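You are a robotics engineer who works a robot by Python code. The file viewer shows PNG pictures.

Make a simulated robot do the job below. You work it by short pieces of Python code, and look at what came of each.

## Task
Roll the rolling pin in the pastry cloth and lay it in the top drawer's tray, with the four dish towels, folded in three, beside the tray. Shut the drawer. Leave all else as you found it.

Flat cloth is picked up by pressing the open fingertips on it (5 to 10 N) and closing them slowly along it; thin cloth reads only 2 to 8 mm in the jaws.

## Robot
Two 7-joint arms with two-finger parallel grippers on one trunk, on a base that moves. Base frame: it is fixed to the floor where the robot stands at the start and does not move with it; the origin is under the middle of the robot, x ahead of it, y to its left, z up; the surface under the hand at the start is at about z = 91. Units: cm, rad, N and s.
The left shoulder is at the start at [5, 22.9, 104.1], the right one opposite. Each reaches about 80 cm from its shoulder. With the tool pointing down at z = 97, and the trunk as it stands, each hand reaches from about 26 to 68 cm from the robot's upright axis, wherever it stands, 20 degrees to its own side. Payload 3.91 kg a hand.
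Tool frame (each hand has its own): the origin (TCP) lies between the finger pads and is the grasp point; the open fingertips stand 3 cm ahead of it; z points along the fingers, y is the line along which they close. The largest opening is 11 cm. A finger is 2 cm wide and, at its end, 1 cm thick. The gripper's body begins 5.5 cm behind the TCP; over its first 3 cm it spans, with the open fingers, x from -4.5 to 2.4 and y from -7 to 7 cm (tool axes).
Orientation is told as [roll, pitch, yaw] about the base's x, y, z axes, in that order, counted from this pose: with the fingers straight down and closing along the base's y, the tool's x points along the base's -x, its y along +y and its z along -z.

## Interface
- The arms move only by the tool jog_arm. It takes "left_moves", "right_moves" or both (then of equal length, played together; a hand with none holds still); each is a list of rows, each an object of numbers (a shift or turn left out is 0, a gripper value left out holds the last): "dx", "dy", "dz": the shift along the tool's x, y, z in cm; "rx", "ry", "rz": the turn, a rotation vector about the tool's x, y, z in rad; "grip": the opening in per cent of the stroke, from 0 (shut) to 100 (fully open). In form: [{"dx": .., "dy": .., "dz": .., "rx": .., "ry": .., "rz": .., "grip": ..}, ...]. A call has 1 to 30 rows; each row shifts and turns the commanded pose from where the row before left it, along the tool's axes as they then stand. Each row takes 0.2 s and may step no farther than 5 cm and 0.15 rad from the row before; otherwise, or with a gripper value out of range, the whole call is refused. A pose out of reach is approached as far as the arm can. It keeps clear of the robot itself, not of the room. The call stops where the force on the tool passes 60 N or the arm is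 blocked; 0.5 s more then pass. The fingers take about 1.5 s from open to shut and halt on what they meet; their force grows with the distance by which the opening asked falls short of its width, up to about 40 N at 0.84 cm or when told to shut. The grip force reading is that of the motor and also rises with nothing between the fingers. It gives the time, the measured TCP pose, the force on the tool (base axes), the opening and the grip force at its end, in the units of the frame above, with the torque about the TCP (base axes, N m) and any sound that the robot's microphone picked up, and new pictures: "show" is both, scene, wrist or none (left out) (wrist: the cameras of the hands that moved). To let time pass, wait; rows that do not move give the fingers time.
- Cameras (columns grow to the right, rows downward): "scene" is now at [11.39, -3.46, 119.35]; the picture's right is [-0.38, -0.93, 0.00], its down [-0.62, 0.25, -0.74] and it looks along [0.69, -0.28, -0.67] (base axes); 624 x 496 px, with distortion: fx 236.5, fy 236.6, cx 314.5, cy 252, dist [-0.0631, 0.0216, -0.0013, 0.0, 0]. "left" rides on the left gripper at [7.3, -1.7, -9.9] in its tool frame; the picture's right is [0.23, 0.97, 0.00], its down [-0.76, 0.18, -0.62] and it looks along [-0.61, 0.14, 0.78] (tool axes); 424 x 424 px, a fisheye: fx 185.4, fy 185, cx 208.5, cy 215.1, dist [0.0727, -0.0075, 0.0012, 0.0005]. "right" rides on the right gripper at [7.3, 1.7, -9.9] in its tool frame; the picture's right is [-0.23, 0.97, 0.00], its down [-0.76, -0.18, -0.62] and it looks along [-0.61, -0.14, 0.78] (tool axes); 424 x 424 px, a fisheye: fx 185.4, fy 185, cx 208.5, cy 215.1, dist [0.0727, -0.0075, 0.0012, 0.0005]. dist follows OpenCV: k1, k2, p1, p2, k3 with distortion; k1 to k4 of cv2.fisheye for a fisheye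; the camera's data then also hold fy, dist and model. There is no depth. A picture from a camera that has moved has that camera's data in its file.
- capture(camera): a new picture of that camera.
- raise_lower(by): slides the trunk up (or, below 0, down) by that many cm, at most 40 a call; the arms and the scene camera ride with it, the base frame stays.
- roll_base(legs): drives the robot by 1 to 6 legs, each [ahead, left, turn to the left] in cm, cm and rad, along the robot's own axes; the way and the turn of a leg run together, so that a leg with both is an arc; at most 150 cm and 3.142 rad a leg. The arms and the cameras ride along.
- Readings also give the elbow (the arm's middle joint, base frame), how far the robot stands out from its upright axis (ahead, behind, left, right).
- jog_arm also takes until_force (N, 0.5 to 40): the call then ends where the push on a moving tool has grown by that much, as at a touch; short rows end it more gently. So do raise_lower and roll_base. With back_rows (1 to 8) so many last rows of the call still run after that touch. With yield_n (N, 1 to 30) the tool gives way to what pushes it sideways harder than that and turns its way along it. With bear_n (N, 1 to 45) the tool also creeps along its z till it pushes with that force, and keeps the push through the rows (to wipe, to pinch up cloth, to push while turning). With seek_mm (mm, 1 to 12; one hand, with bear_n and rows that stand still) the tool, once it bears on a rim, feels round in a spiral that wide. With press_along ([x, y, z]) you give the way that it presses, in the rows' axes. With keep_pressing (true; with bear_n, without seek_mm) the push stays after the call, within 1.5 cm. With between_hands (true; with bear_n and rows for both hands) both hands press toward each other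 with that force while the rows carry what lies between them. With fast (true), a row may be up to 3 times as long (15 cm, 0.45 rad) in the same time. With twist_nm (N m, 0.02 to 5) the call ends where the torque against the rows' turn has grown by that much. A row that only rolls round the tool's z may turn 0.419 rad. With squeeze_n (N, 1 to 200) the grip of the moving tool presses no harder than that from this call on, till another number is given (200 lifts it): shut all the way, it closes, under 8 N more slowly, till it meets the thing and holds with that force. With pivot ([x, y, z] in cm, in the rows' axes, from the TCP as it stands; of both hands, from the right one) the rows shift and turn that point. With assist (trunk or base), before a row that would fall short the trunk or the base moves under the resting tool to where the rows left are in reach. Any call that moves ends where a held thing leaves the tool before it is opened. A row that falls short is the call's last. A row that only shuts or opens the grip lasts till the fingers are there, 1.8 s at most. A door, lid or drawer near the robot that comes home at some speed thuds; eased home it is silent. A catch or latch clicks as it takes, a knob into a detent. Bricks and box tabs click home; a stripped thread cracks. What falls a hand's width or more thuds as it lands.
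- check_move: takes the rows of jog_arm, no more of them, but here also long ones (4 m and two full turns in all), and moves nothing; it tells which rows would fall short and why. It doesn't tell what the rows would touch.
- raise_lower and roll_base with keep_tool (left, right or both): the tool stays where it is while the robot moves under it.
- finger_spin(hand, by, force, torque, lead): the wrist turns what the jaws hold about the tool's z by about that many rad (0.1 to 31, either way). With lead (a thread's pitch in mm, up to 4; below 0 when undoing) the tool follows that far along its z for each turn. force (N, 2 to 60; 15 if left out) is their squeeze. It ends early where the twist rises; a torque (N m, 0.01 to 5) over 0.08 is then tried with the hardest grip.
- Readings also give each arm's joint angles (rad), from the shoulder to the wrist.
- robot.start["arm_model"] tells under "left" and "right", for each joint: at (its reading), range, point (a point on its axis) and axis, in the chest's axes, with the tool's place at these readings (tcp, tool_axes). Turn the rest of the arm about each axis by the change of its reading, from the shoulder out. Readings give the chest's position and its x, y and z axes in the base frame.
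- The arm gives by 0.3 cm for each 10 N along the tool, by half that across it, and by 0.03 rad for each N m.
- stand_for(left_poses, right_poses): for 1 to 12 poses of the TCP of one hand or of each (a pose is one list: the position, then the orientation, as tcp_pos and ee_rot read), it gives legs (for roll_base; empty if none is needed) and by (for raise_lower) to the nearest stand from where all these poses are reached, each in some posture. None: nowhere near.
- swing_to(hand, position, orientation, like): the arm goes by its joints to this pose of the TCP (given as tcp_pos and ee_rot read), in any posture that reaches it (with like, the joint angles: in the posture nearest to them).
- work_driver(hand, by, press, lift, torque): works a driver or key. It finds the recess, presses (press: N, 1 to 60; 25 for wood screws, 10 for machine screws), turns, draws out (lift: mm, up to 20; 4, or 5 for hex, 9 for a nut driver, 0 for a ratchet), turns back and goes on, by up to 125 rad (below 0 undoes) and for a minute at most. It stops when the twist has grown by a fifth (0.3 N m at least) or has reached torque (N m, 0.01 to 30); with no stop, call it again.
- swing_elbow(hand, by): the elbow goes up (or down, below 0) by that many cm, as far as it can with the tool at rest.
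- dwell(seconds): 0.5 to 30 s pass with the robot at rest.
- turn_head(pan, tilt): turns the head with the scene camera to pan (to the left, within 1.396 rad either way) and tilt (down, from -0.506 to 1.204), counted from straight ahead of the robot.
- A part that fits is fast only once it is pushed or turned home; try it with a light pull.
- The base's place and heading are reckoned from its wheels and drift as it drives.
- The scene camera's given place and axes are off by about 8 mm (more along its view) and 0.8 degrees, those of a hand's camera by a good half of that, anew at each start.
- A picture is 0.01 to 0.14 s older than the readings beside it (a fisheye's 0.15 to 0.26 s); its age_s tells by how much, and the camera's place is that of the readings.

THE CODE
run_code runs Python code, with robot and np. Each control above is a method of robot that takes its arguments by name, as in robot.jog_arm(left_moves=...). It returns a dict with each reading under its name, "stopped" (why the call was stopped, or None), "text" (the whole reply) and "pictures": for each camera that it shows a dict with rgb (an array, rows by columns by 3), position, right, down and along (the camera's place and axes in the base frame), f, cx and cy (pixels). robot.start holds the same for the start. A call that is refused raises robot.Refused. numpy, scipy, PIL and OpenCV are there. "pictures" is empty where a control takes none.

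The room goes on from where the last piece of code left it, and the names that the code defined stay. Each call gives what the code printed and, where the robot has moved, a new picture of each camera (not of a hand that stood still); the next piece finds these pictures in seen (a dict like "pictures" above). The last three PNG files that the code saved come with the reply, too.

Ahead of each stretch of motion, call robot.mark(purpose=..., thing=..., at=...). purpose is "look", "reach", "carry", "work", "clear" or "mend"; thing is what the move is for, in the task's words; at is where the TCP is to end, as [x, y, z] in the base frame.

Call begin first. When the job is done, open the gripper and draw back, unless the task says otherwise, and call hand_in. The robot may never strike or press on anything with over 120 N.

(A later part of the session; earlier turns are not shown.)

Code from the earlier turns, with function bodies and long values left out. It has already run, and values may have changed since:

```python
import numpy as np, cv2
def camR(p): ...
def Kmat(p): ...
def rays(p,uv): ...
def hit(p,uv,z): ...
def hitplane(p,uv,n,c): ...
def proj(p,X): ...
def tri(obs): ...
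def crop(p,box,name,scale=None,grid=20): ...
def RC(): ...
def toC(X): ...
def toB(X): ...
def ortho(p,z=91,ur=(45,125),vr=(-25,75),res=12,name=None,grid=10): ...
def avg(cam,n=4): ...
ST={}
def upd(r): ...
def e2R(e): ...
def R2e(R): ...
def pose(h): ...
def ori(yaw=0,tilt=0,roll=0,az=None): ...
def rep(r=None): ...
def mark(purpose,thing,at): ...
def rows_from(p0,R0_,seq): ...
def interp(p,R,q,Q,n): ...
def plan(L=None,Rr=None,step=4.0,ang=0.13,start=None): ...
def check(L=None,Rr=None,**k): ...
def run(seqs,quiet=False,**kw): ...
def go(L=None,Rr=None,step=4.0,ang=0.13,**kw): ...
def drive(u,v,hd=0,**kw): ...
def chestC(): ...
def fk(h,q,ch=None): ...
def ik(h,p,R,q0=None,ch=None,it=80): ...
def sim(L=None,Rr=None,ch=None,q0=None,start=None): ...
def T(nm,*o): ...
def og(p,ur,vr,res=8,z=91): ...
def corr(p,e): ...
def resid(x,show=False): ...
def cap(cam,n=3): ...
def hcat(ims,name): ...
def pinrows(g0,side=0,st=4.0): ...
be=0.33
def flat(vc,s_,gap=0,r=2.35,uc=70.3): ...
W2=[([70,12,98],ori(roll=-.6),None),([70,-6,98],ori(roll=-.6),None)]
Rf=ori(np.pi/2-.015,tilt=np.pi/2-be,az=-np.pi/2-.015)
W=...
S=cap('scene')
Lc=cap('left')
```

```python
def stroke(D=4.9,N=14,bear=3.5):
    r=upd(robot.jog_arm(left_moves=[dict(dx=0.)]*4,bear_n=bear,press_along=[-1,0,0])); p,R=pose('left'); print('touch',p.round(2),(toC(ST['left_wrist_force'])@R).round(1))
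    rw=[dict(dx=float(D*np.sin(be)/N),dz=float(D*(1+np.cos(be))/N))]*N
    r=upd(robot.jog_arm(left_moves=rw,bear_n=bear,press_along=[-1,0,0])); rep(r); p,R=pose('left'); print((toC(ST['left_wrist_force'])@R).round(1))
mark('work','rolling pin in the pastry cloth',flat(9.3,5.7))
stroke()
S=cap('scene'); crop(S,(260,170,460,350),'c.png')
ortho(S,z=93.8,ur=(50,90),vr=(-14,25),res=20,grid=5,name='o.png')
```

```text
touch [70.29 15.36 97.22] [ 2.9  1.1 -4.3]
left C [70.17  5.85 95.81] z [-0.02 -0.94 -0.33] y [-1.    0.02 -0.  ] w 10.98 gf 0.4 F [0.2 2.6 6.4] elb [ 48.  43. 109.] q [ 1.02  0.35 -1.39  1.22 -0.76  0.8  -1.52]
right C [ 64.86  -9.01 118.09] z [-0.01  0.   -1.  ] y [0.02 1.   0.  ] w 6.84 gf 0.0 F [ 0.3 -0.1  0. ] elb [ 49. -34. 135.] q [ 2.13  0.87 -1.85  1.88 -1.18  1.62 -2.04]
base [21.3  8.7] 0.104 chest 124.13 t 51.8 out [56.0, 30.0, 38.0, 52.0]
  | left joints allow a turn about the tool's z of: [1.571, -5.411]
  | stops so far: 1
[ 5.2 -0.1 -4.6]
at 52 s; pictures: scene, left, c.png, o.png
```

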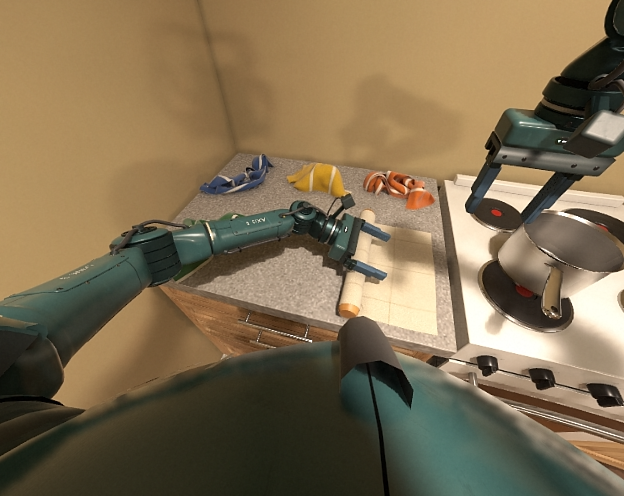

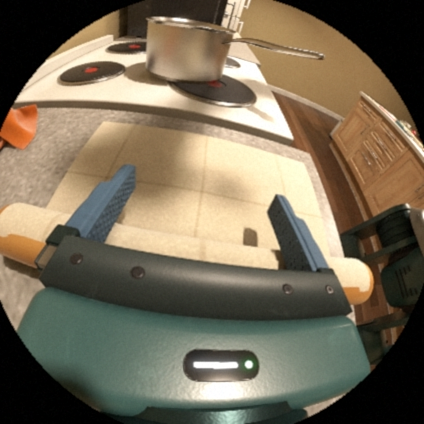

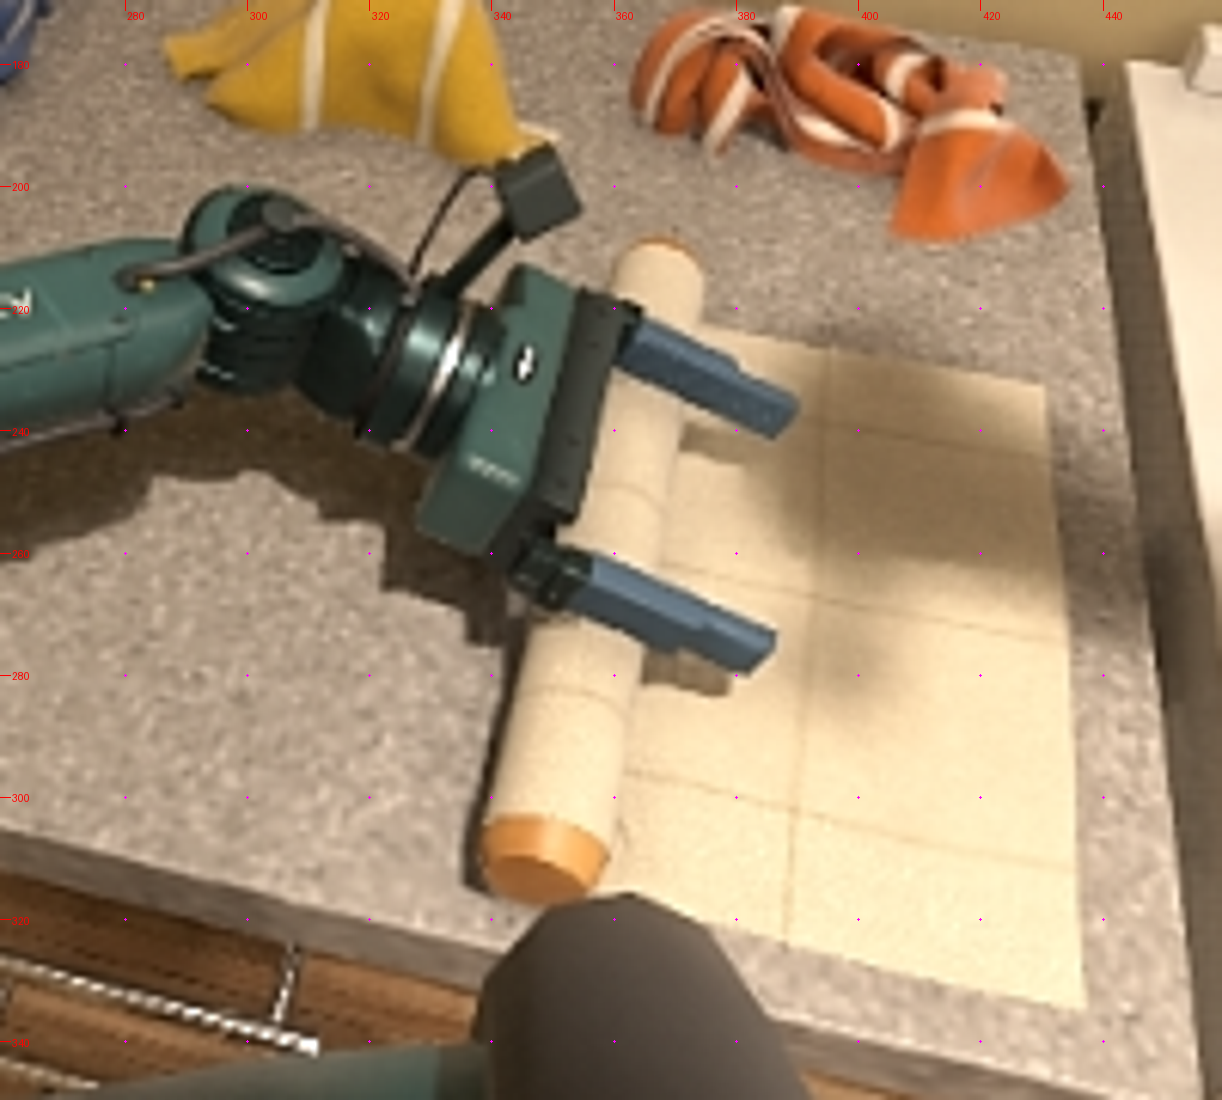

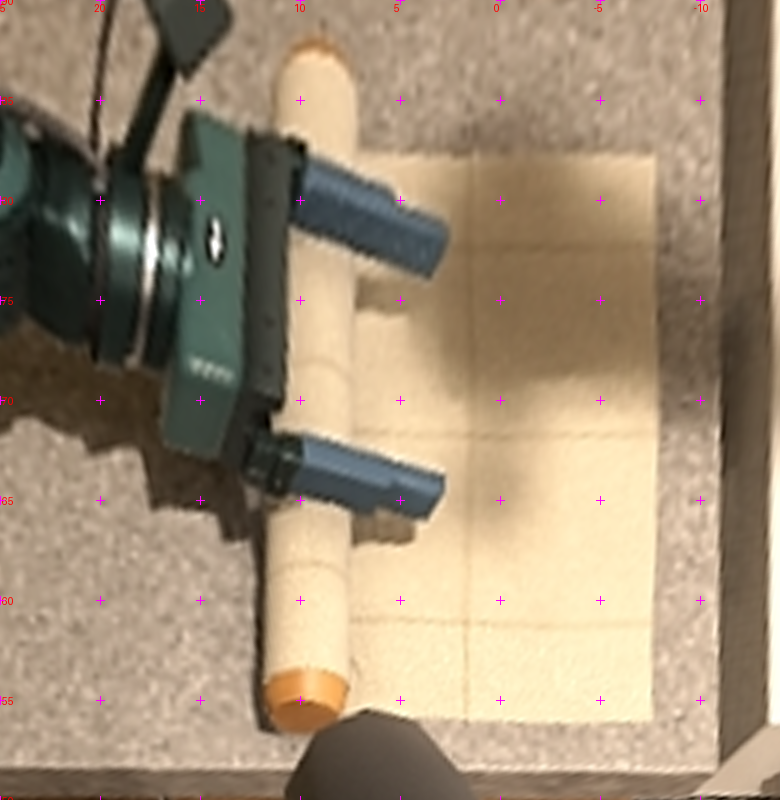

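```python
def back(D=4.9,up=1.0):
    rw=[dict(dx=up/2),dict(dx=up/2,dz=-.3)]+[dict(dz=-(D-.3)/3)]*2+[dict(dz=-(D-.3)/3,dx=-.3)]
    r=upd(robot.jog_arm(left_moves=rw)); print(pose('left')[0].round(2))
mark('work','rolling pin in the pastry cloth',flat(9.4,.8,.5))
back()
S=cap('scene'); ortho(S,z=93.8,ur=(50,90),vr=(-14,25),res=20,grid=5,name='o.png')
```

```text
[70.22 10.39 97.61]
at 53 s; pictures: scene, left, o.png
```

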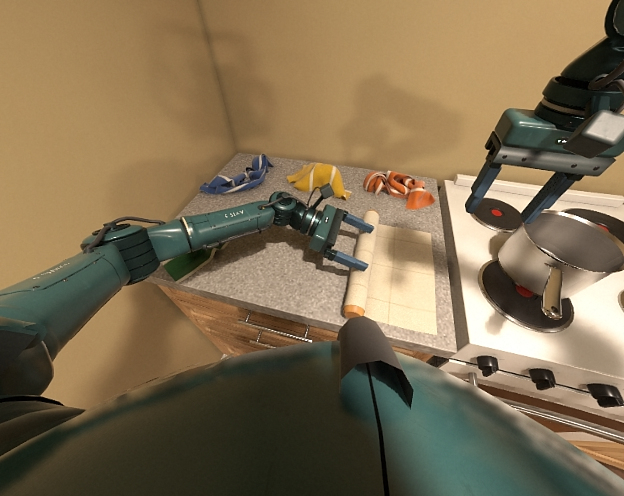

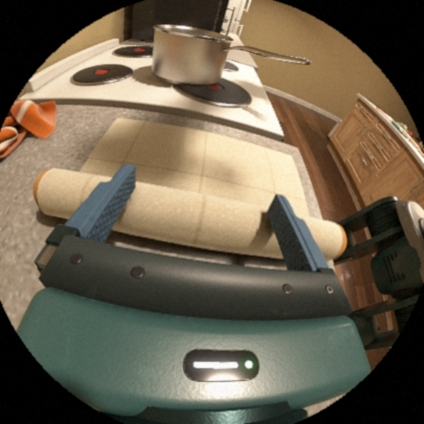

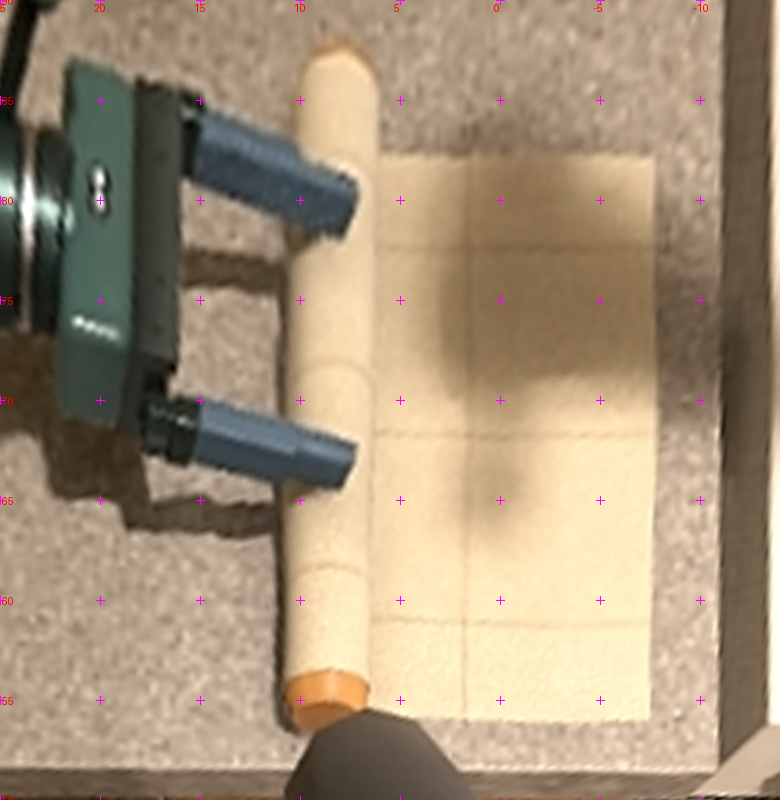

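```python
def pinv():
    S=cap('scene',1); I=np.array(ortho(S,z=93.8,ur=(53,58),vr=(-14,20),res=10,grid=0)).astype(int)
    m=(I[...,0]-I[...,2]>110)&(I[...,0]>170); xs=np.where(m.sum(0)>=3)[0]
    return 20-(xs.min()+xs.max()+1)/20, (xs.max()-xs.min())/10
def nxt(D=4.8):
    v,w=pinv(); print('pin',v,w); assert 3.3<w<5
    p,R=pose('left'); tv=v-.2+1.0
    if abs(tv-p[1])>.3: go(L=[([p[0],tv,p[2]],None,None)],quiet=True)
    stroke(D); back(D)
mark('work','rolling pin in the pastry cloth',flat(-1.2,5.7))
nxt(); nxt()
print(pinv())
S=cap('scene'); ortho(S,z=93.8,ur=(50,90),vr=(-14,25),res=20,grid=5,name='o.png')
```

```text
pin 8.5 3.7
touch [70.22  9.51 97.23] [ 6.6  0.3 -4.9]
left C [7.007e+01 1.000e-02 9.586e+01] z [-0.01 -0.95 -0.32] y [-1.    0.02 -0.  ] w 10.98 gf 0.0 F [-0.2  3.3  9.2] elb [ 50.  39. 108.] q [ 1.02  0.2  -1.4   1.14 -0.81  0.74 -1.47]
right C [ 64.81  -8.99 118.08] z [-0.01  0.   -1.  ] y [0.02 1.   0.  ] w 6.84 gf 0.0 F [ 0.1 -0.1  0.1] elb [ 49. -34. 135.] q [ 2.13  0.87 -1.85  1.88 -1.18  1.62 -2.04]
base [21.3  8.7] 0.104 chest 124.15 t 58.4 out [56.0, 30.0, 34.0, 52.0]
  | left joints allow a turn about the tool's z of: [1.571, -5.411]
  | stops so far: 1
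[ 7.6  0.3 -6.1]
[70.17  4.49 97.47]
pin 5.65 3.6
touch [70.13  6.58 97.05] [ 4.5 -0.6 -4.7]
left C [70.   -2.85 95.54] z [-0.02 -0.95 -0.33] y [-1.    0.02 -0.  ] w 10.98 gf 0.0 F [-0.6  2.8  7.1] elb [ 50.  36. 108.] q [ 1.01  0.13 -1.39  1.09 -0.85  0.72 -1.46]
right C [ 64.84  -9.   118.1 ] z [-0.01  0.   -1.  ] y [0.02 1.   0.  ] w 6.84 gf 0.1 F [ 0.2 -0.1  0. ] elb [ 49. -34. 135.] q [ 2.13  0.87 -1.85  1.88 -1.18  1.62 -2.04]
base [21.3  8.7] 0.104 chest 124.14 t 65.0 out [55.0, 30.0, 32.0, 52.0]
  | left joints allow a turn about the tool's z of: [1.571, -5.411]
  | stops so far: 1
[ 5.8  0.6 -5. ]
[70.08  1.65 97.38]
(np.float64(1.5500000000000007), np.float64(3.6))
at 67 s; pictures: scene, left, o.png
```

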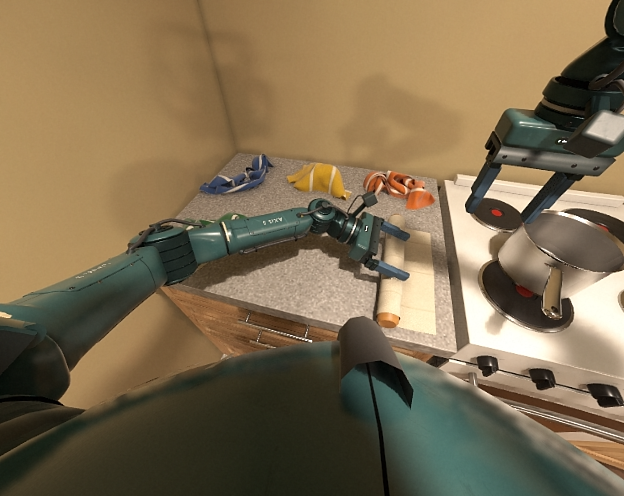

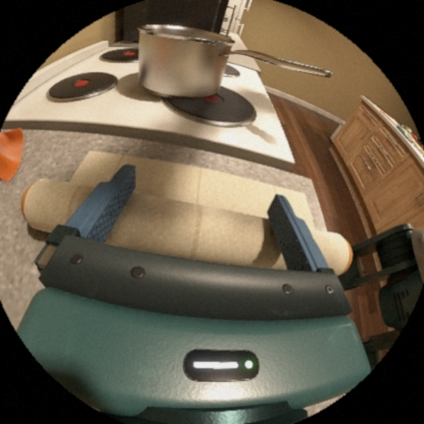

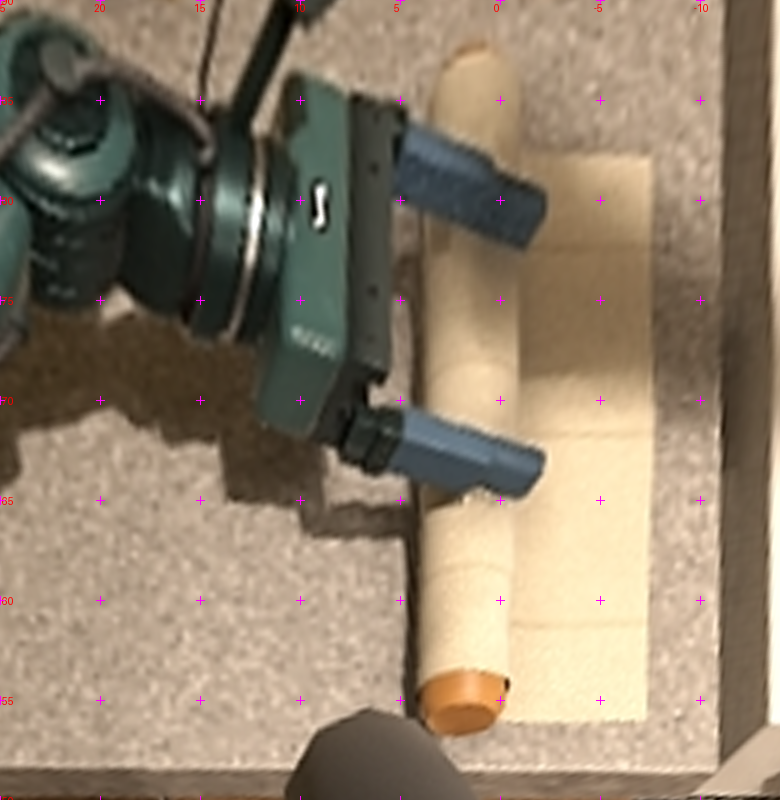

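```python
mark('work','rolling pin in the pastry cloth',flat(-8,5.7))
nxt(5.0)
v,w=pinv(); print('pin',v,w); assert 3.3<w<5
p,R=pose('left'); tv=v-.2+1.0
if abs(tv-p[1])>.3: go(L=[([p[0],tv,p[2]],None,None)],quiet=True)
stroke(min(5.1,v+8.6))
print(pinv())
S=cap('scene'); ortho(S,z=93.8,ur=(50,90),vr=(-20,20),res=20,grid=5,name='o.png'); Rc=cap('right'); crop(Rc,(120,30,330,260),'c.png')
```

```text
pin 1.5500000000000007 3.6
touch [70.05  2.38 97.22] [ 5.1  0.  -4.8]
left C [69.93 -7.47 95.83] z [-0.01 -0.95 -0.32] y [-1.    0.01 -0.  ] w 10.98 gf 0.1 F [0.2 2.7 8.7] elb [ 50.  32. 108.] q [ 1.01 -0.   -1.4   0.99 -0.88  0.7  -1.44]
right C [ 64.82  -8.99 118.1 ] z [-0.01  0.   -1.  ] y [0.02 1.   0.  ] w 6.84 gf 0.0 F [ 0.  -0.1  0. ] elb [ 49. -34. 135.] q [ 2.13  0.87 -1.85  1.88 -1.18  1.62 -2.04]
base [21.3  8.7] 0.104 chest 124.14 t 71.7 out [55.0, 30.0, 30.0, 52.0]
  | left joints allow a turn about the tool's z of: [1.571, -5.236]
  | stops so far: 1
[ 7.3 -0.2 -5.4]
[70.06 -2.78 97.66]
pin 3.1499999999999986 3.4
touch [69.94  4.04 97.28] [ 4.9  0.4 -4.7]
left C [69.83 -5.84 95.61] z [-0.01 -0.94 -0.33] y [-1.    0.02 -0.  ] w 10.98 gf 0.1 F [-1.2  4.3  8.2] elb [ 50.  34. 108.] q [ 1.    0.04 -1.37  1.03 -0.91  0.71 -1.43]
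right C [ 64.82  -8.96 118.09] z [-0.01  0.   -1.  ] y [0.02 1.   0.  ] w 6.84 gf 0.0 F [ 0.  -0.1  0.3] elb [ 49. -34. 135.] q [ 2.13  0.87 -1.85  1.88 -1.18  1.62 -2.04]
base [21.3  8.7] 0.104 chest 124.13 t 78.5 out [55.0, 30.0, 30.0, 52.0]
  | left joints allow a turn about the tool's z of: [1.571, -5.236]
  | stops so far: 1
[ 6.4  1.3 -6.7]
(np.float64(-1.5), np.float64(3.7))
at 79 s; pictures: scene, left, o.png, c.png
```

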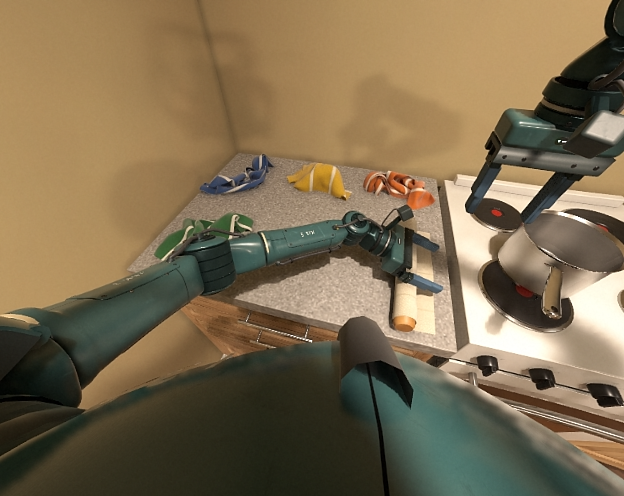

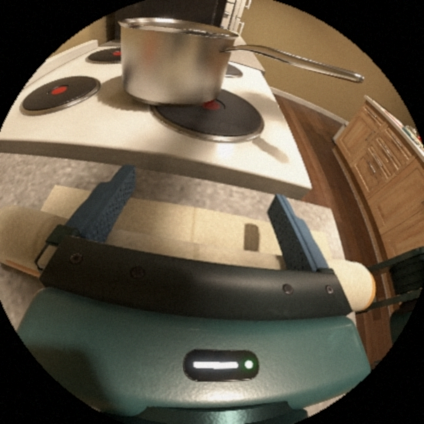

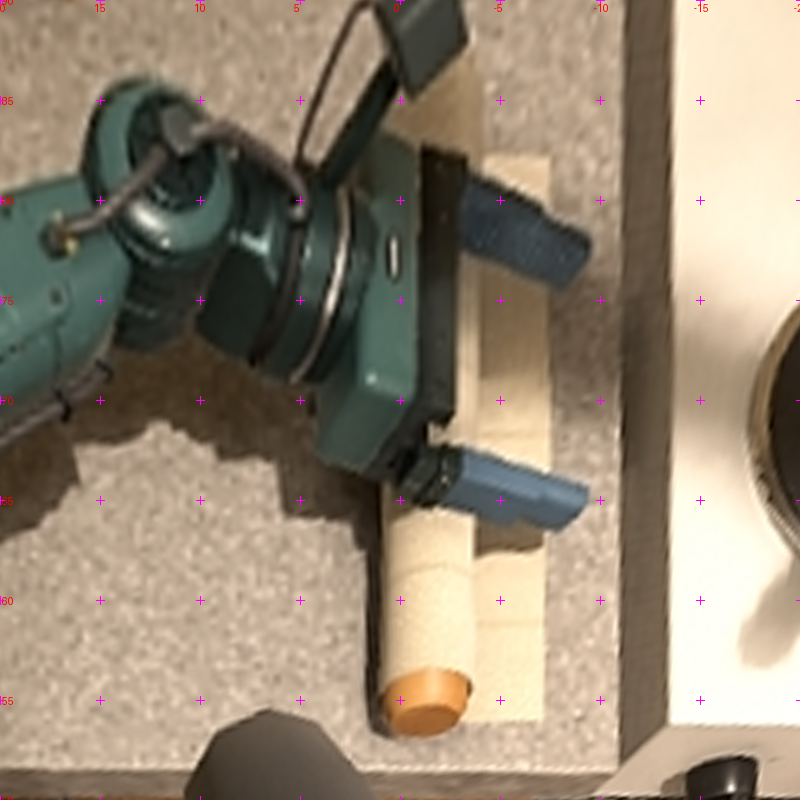

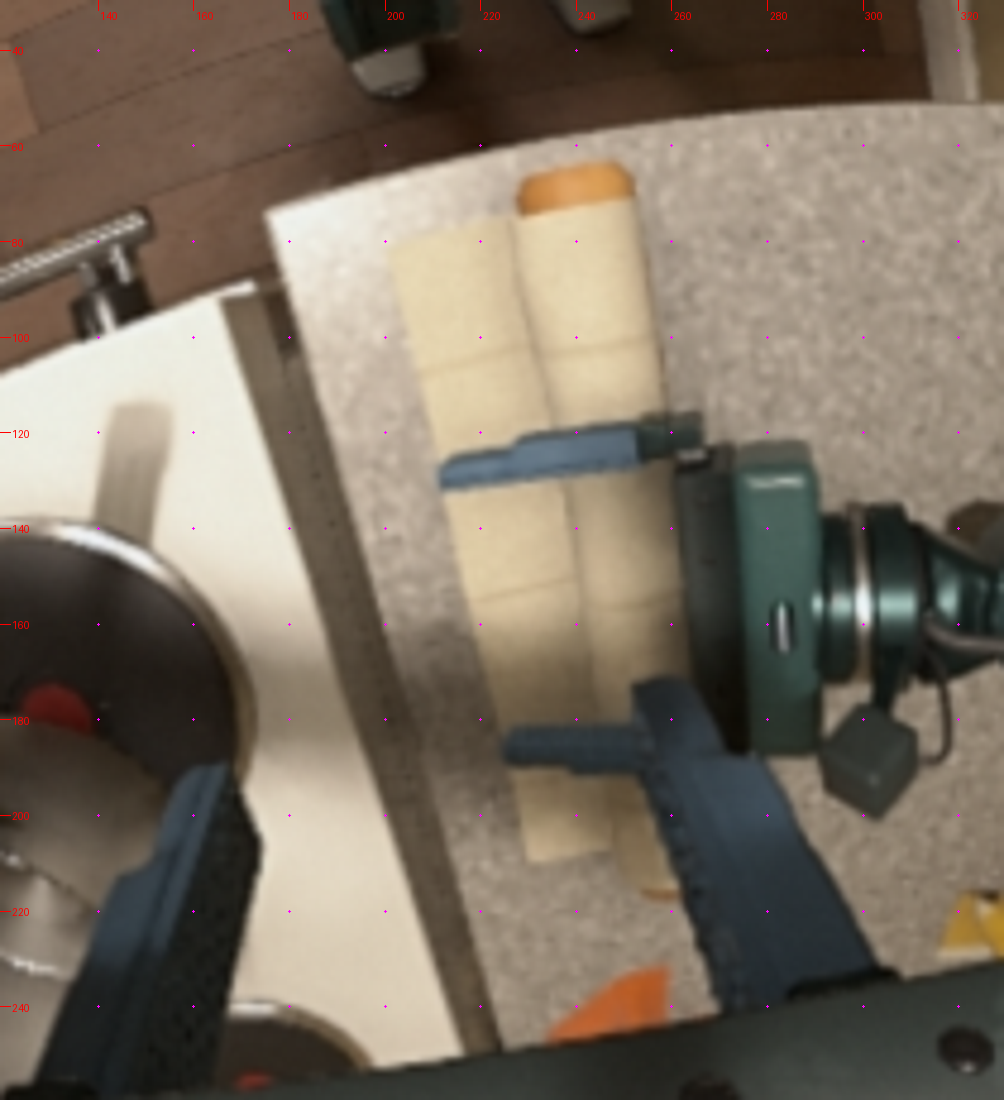

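```python
Rh=ori(-.015,tilt=.3)
ph=np.array([58.0,-1.7,93.6])-Rh[:,2]*2.2
W=[(ph-Rh[:,2]*7,Rh,66),(ph,Rh,None,2)]
r=check(Rr=W); sim(Rr=W)
if 'every row' in r['text']:
    mark('reach','rolling pin in the pastry cloth',ph)
    r=go(Rr=W)
    Rc=cap('right'); crop(Rc,(60,30,390,290),'c.png')
```

```text
every row is in reach
r [ 55.  -2. 102.] err 0.0 0.00 q [ 1.91  0.66 -2.06  2.43 -1.91  1.28 -1.21] elb [ 55. -29. 132.] wr [ 50.  -2. 121.] maxv -29
r [57. -2. 96.] err 0.0 0.00 q [ 1.75  0.62 -2.18  2.31 -2.12  1.2  -1.2 ] elb [ 56. -28. 128.] wr [ 52.  -2. 114.] maxv -28
left C [69.82 -5.8  95.61] z [-0.01 -0.94 -0.33] y [-1.    0.02 -0.01] w 10.98 gf 0.1 F [-0.6  4.   8.4] elb [ 50.  34. 108.] q [ 1.    0.04 -1.37  1.03 -0.91  0.71 -1.43]
right C [57.43 -1.68 95.66] z [ 0.3  -0.01 -0.95] y [ 0.01  1.   -0.  ] w 7.26 gf 0.0 F [-0.   0.1  0.4] elb [ 56. -28. 127.] q [ 1.72  0.63 -2.15  2.31 -2.14  1.22 -1.2 ]
base [21.3  8.7] 0.104 chest 124.18 t 80.9 out [55.0, 30.0, 30.0, 47.0]
  | right joints allow a turn about the tool's z of: [5.061, -2.094]
  | stops so far: 1
at 81 s; pictures: scene, right, c.png
```

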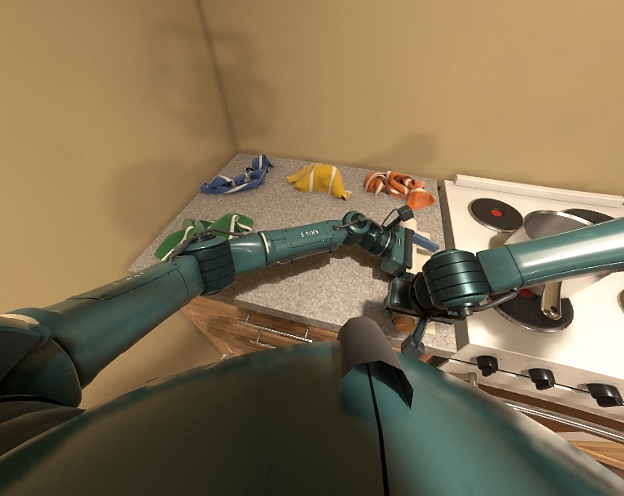

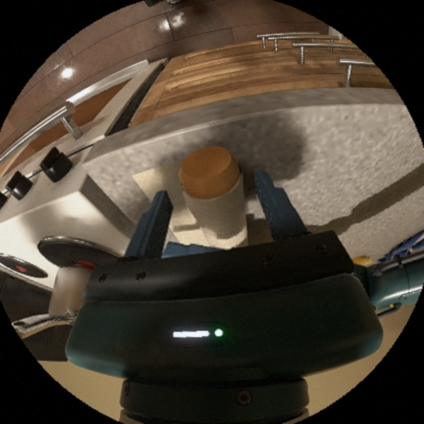

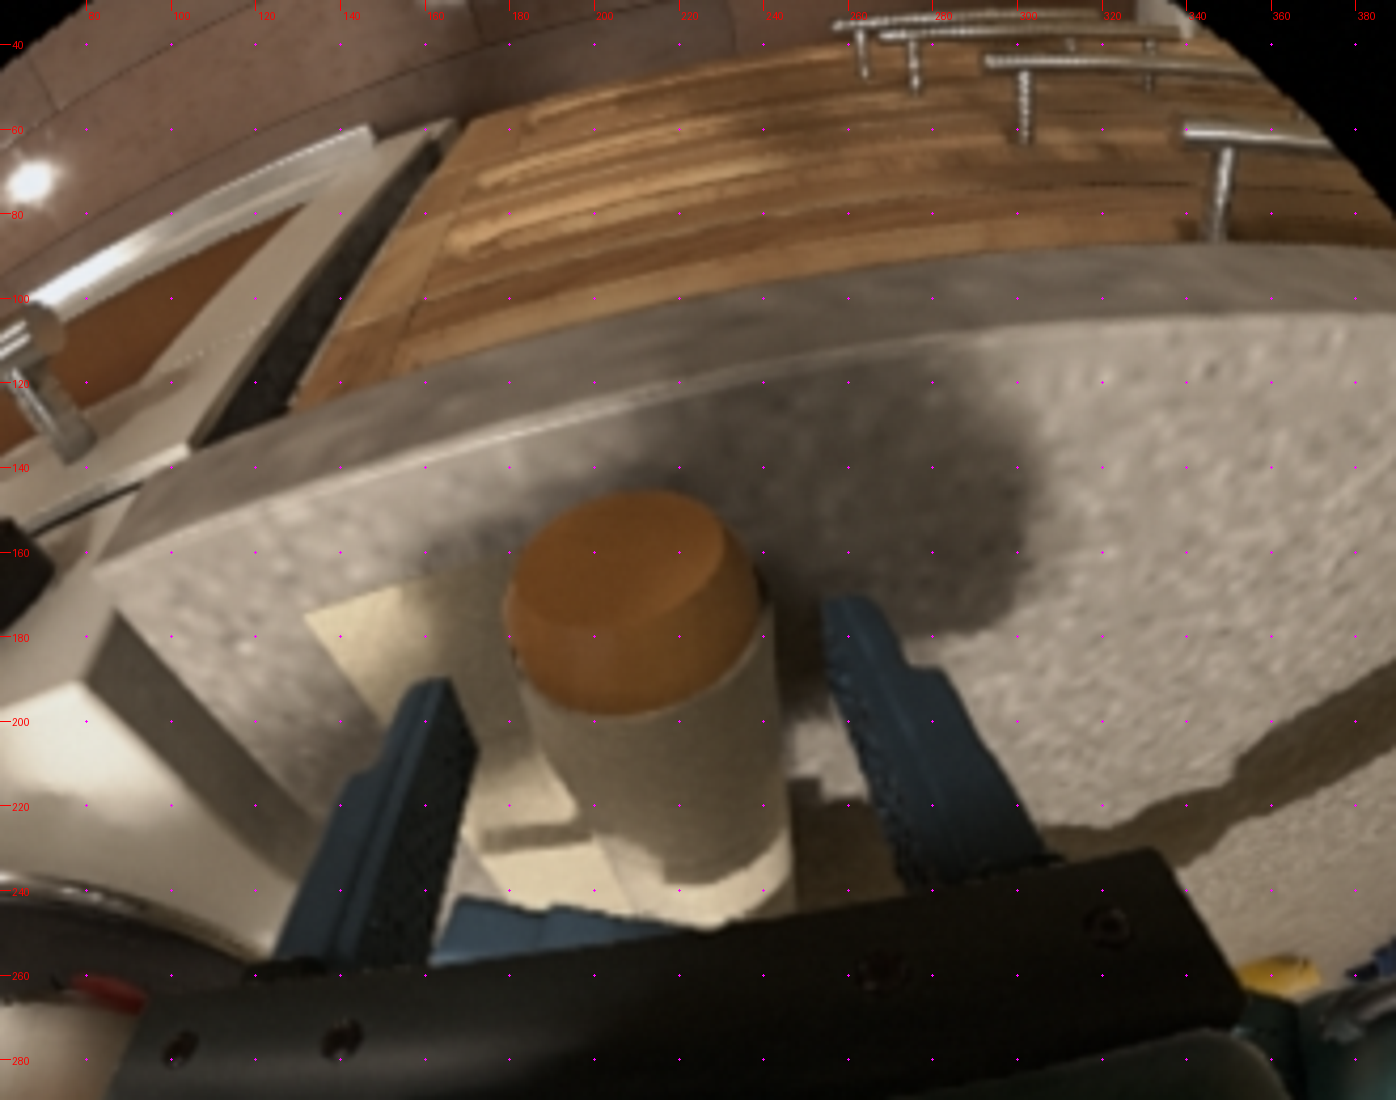

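```python
mark('work','rolling pin in the pastry cloth',flat(-6.7,5.7))
r=go(Rr=[(None,None,0)],squeeze_n=12)
back(5.2)
r=upd(robot.jog_arm(left_moves=[dict(dx=0.)]*4,bear_n=3.5,press_along=[-1,0,0])); print(pose('left')[0].round(2),ST['left_wrist_force'])
r=go(Rr=[(None,None,64)],quiet=True)
r=go(Rr=[(ph-Rh[:,2]*6,None,None,3),([56,-3,108],ori(-.015,tilt=.2),None)],quiet=True)
D=5.2;N=14
r=upd(robot.jog_arm(left_moves=[dict(dx=float(D*np.sin(be)/N),dz=float(D*(1+np.cos(be))/N))]*N,bear_n=3.5,press_along=[-1,0,0])); rep(r)
Rc=cap('right'); crop(Rc,(60,30,390,290),'c.png'); ortho(Rc,z=93.8,ur=(50,90),vr=(-20,20),res=20,grid=5,name='o.png')
```

```text
left C [69.83 -5.86 95.61] z [-0.01 -0.94 -0.33] y [-1.    0.01 -0.  ] w 10.98 gf 0.2 F [0.1 2.3 7.7] elb [ 50.  34. 108.] q [ 1.    0.04 -1.37  1.03 -0.91  0.7  -1.42]
right C [57.4  -1.61 95.63] z [ 0.3   0.   -0.95] y [0.01 1.   0.  ] w 4.52 gf 7.5 F [0.4 2.5 1. ] elb [ 56. -28. 127.] q [ 1.72  0.64 -2.15  2.31 -2.14  1.22 -1.2 ]
base [21.3  8.7] 0.104 chest 124.18 t 83.0 out [55.0, 30.0, 30.0, 47.0]
  | right joints allow a turn about the tool's z of: [5.061, -2.094]
  | stops so far: 1
[69.92 -1.01 97.49]
[69.88 -0.91 97.22] [1.8, 1.8, 6.7]
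left C [ 69.82 -11.09  95.69] z [-0.02 -0.95 -0.33] y [-1.    0.02  0.  ] w 10.98 gf 0.1 F [1.3 2.7 7.5] elb [ 50.  28. 108.] q [ 1.   -0.13 -1.36  0.86 -0.92  0.71 -1.44]
right C [ 56.11  -3.07 107.84] z [ 0.2  -0.   -0.98] y [ 0.01  1.   -0.  ] w 6.99 gf 0.0 F [0.2 0.1 0.1] elb [ 52. -32. 134.] q [ 2.01  0.78 -1.94  2.38 -1.59  1.34 -1.46]
base [21.3  8.7] 0.104 chest 124.25 t 92.2 out [54.0, 30.0, 30.0, 50.0]
  | left joints allow a turn about the tool's z of: [1.571, -5.236]
  | stops so far: 1
at 92 s; pictures: scene, right, left, c.png, o.png
```

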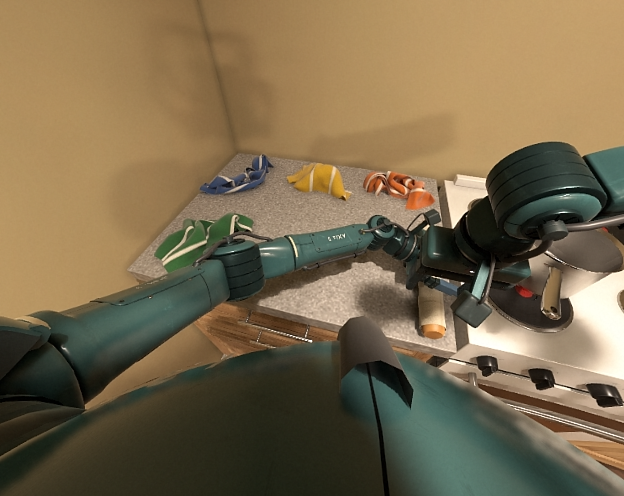

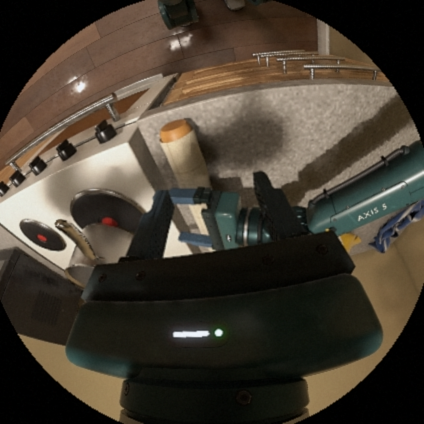

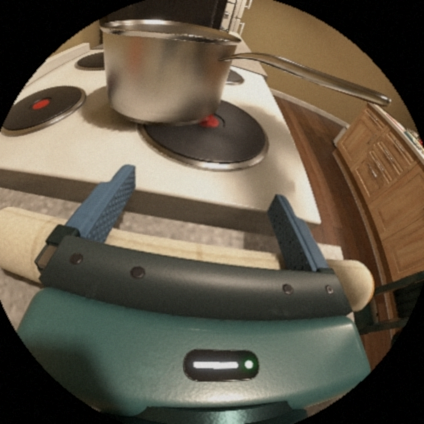

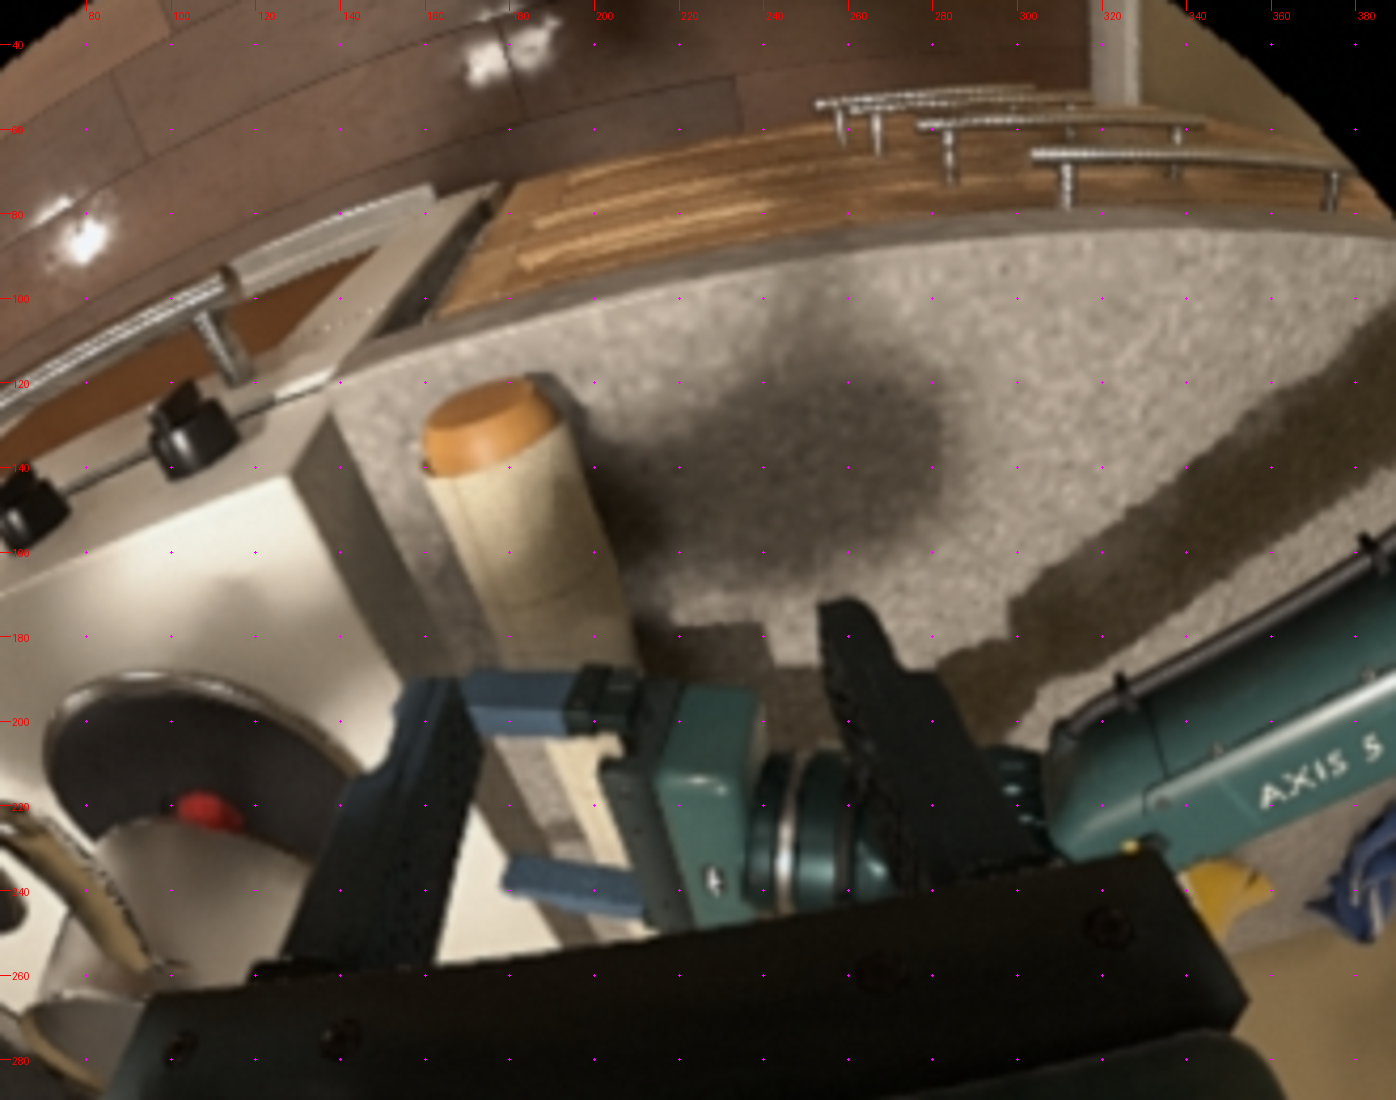

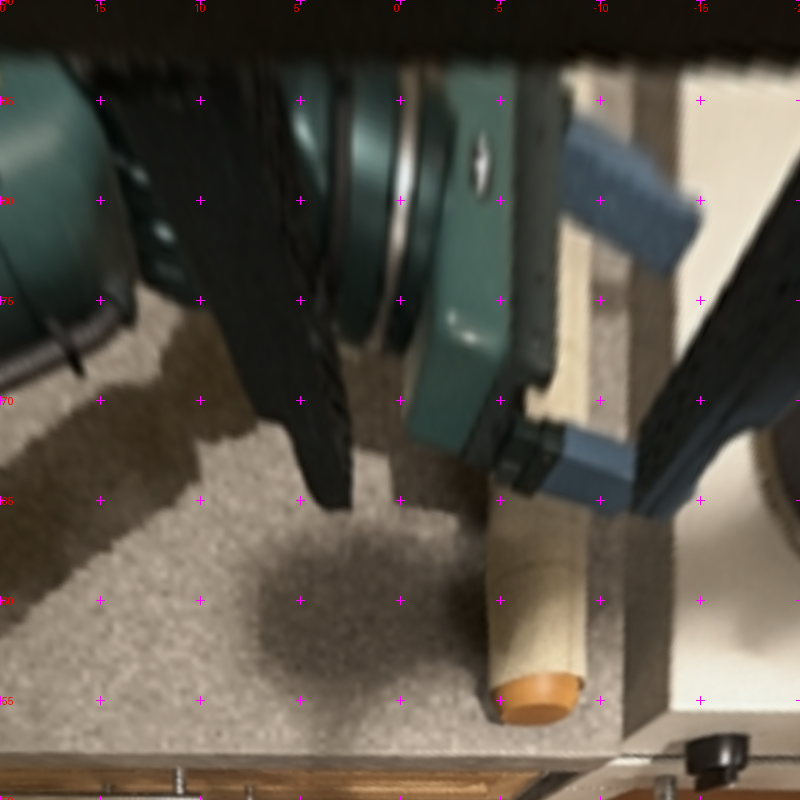

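```python
mark('clear','rolling pin in the pastry cloth',[69.8,-11.4,96.7])
r=upd(robot.jog_arm(left_moves=[dict(dx=0.12)]*9+[dict(dx=0.)]*3)); rep(r)
Rc=cap('right'); ortho(Rc,z=93.8,ur=(50,90),vr=(-20,20),res=20,grid=5,name='o.png')
```

```text
left C [ 69.76 -11.25  96.22] z [-0.01 -0.95 -0.32] y [-1.    0.01  0.  ] w 10.98 gf 0.1 F [ 0.   4.4 -1.8] elb [ 50.  29. 108.] q [ 1.   -0.12 -1.37  0.88 -0.93  0.7  -1.42]
right C [ 56.16  -3.06 107.82] z [ 0.2  -0.   -0.98] y [ 0.01  1.   -0.  ] w 6.99 gf 0.0 F [0.2 0.1 0.2] elb [ 52. -32. 134.] q [ 2.01  0.78 -1.94  2.38 -1.59  1.34 -1.46]
base [21.3  8.7] 0.104 chest 124.23 t 94.6 out [54.0, 30.0, 30.0, 50.0]
  | left joints allow a turn about the tool's z of: [1.571, -5.236]
  | stops so far: 1
at 95 s; pictures: scene, left, o.png
```

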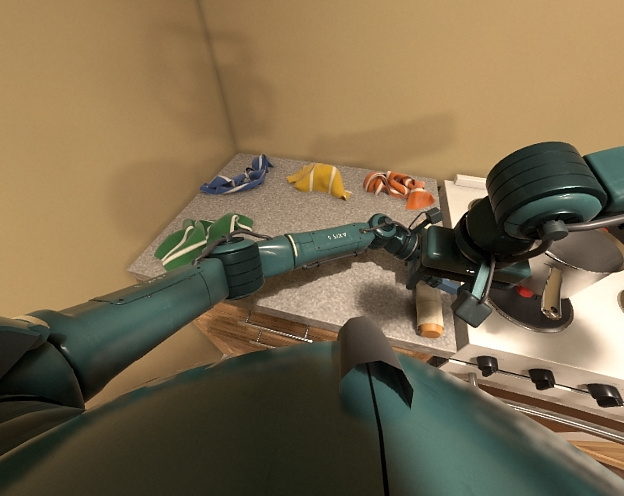

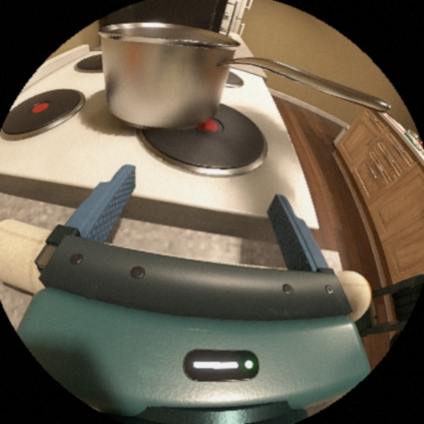

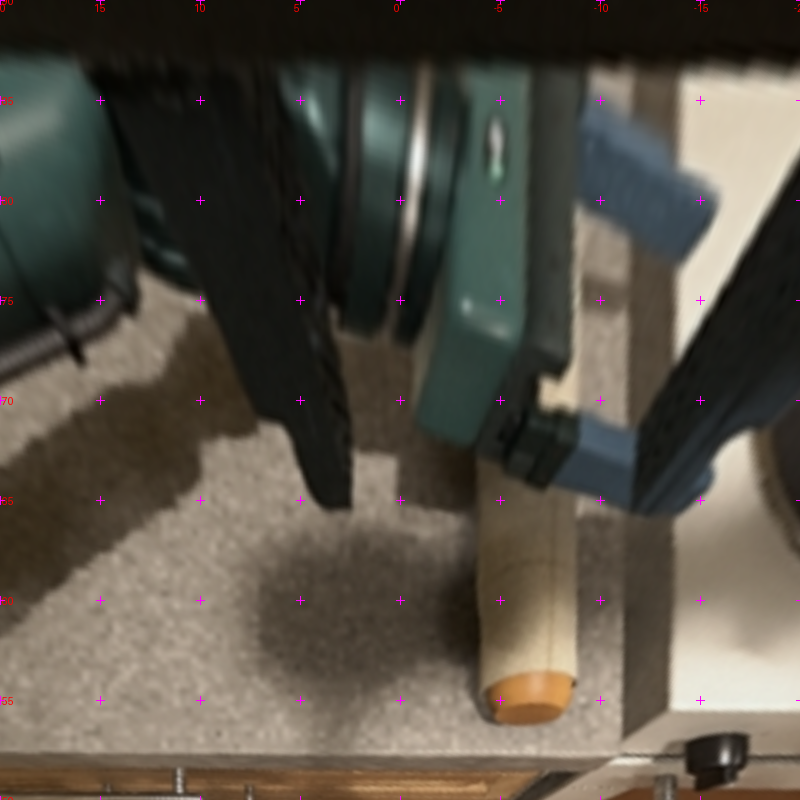

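```python
mark('clear','rolling pin in the pastry cloth',[69.8,-10.2,96.6])
r=upd(robot.jog_arm(left_moves=[dict(dz=-0.25)]*4+[dict(dx=0.)]*3))
Rc=cap('right'); ortho(Rc,z=93.8,ur=(50,90),vr=(-20,20),res=20,grid=5,name='o.png'); print(pinv())
```

```text
(np.float64(-6.5), np.float64(3.5))
at 96 s; pictures: scene, left, o.png
```

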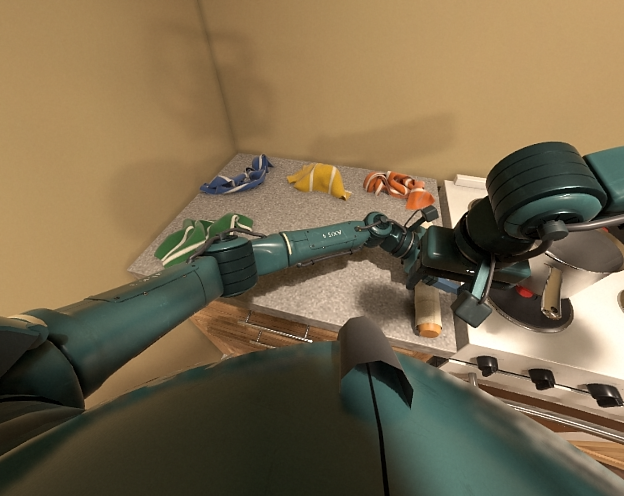

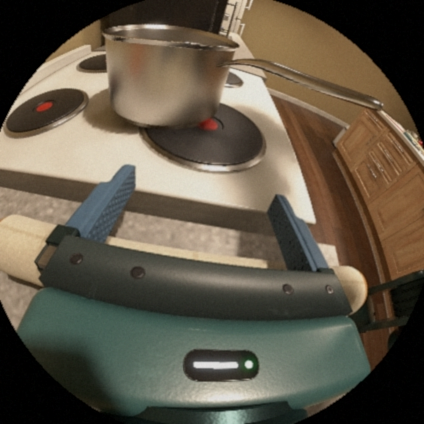

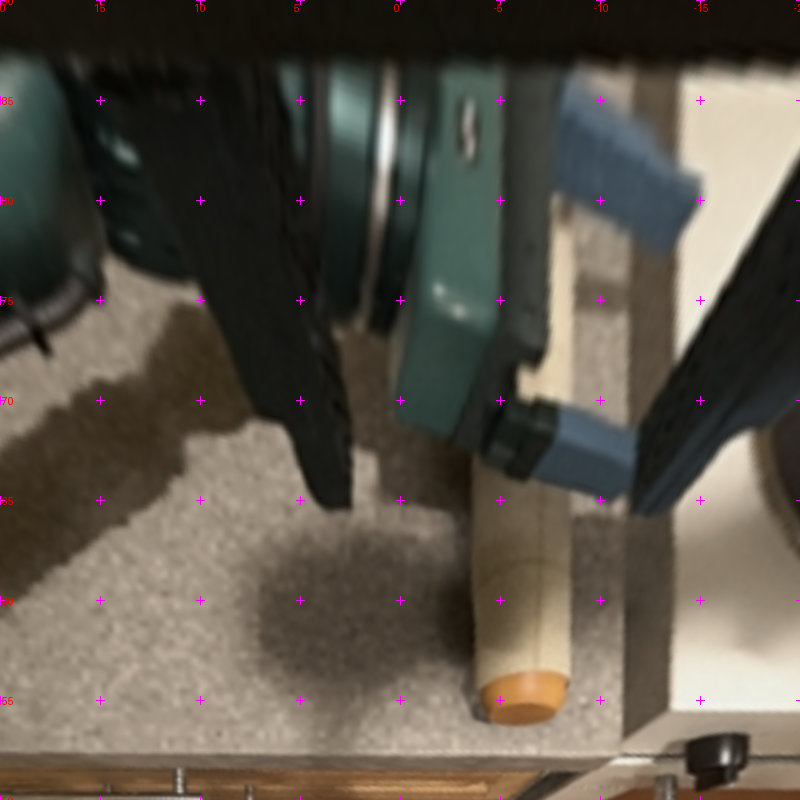

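```python
import time
def pinv2():
    p=cap('right',1); I=np.array(ortho(p,z=93.8,ur=(53,58),vr=(-14,10),res=20,grid=0)).astype(int)
    m=(I[...,0]-I[...,2]>90)&(I[...,0]>140); ys,xs=np.where(m)
    return round(10-xs.mean()/20,2)
for i in range(5):
    print(pinv2(), robot.capture(camera='scene').get('clock')); time.sleep(.4)
```

```text
-6.34 None
-6.39 None
-6.48 None
-6.44 None
-6.46 None
at 96 s; pictures: none, as the robot has not moved
```

```python
pl,Rl=pose('left')
Lw=[(pl+Rl[:,0]*1.5-Rl[:,2]*3,None,None,2),(pl+Rl[:,0]*3-Rl[:,2]*10,None,None),([70,12,106],ori(np.pi/2,tilt=.7,az=-np.pi/2),36),([70,24,108],ori(np.pi/2,tilt=.3,az=0),None)]
Rw=[None,None,([62,-5.5,106],ori(-.015,tilt=.1),66),([70.3,-6.3,101],ori(-.015),None)]
r=check(Lw); sim(Lw,Rw)
mark('reach','rolling pin in the pastry cloth',[70.3,-6.3,101])
r=go(Lw,Rw)
Rc=cap('right'); S=cap('scene')
hcat([ortho(S,z=93.7,ur=(50,90),vr=(-20,10),res=20,grid=5),ortho(Rc,z=93.7,ur=(50,90),vr=(-20,10),res=20,grid=5)],'o.png')
```

```text
every row is in reach
l [70. -8. 99.] err 0.0 0.00 q [ 1.05  0.01 -1.38  1.07 -0.94  0.68 -1.31] elb [ 51.  33. 109.] wr [ 70.  10. 105.] maxv 33
l [ 70.  -2. 103.] err 0.0 0.00 q [ 1.11  0.21 -1.37  1.28 -0.93  0.7  -1.23] elb [ 51.  39. 111.] wr [ 70.  16. 109.] maxv 39
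l [ 70.  12. 106.] err 0.0 0.00 q [ 1.54  0.48 -1.65  1.52 -1.1   0.94 -0.82] elb [ 51.  47. 123.] wr [ 70.  24. 121.] maxv 47
l [ 70.  24. 108.] err 0.0 0.00 q [ 1.94  0.53 -1.97  1.79 -1.58  1.17 -0.43] elb [ 48.  48. 133.] wr [ 64.  24. 126.] maxv 48
r [ 62.  -6. 106.] err 0.0 0.00 q [ 1.95  0.84 -1.98  2.14 -1.52  1.31 -1.76] elb [ 52. -34. 132.] wr [ 60.  -5. 125.] maxv -34
r [ 70.  -6. 101.] err 0.0 0.00 q [ 1.79  0.71 -2.    1.73 -1.44  1.26 -2.07] elb [ 55. -30. 129.] wr [ 70.  -6. 120.] maxv -30
left C [ 69.96  23.94 108.12] z [ 0.29 -0.   -0.96] y [-0.96  0.   -0.29] w 3.95 gf 0.0 F [0.  1.2 1. ] elb [ 48.  48. 133.] q [ 1.92  0.54 -1.94  1.78 -1.59  1.19 -0.43]
right C [ 70.24  -6.3  100.99] z [ 0.  0. -1.] y [0.02 1.   0.  ] w 7.3 gf 0.1 F [0.2 0.1 0.1] elb [ 54. -30. 129.] q [ 1.78  0.72 -1.99  1.73 -1.45  1.27 -2.07]
base [21.3  8.7] 0.104 chest 124.28 t 100.1 out [54.0, 30.0, 44.0, 49.0]
  | left joints allow a turn about the tool's z of: [2.443, -3.316]
  | right joints allow a turn about the tool's z of: [5.236, -0.873]
  | stops so far: 1
at 100 s; pictures: scene, right, left, o.png
```

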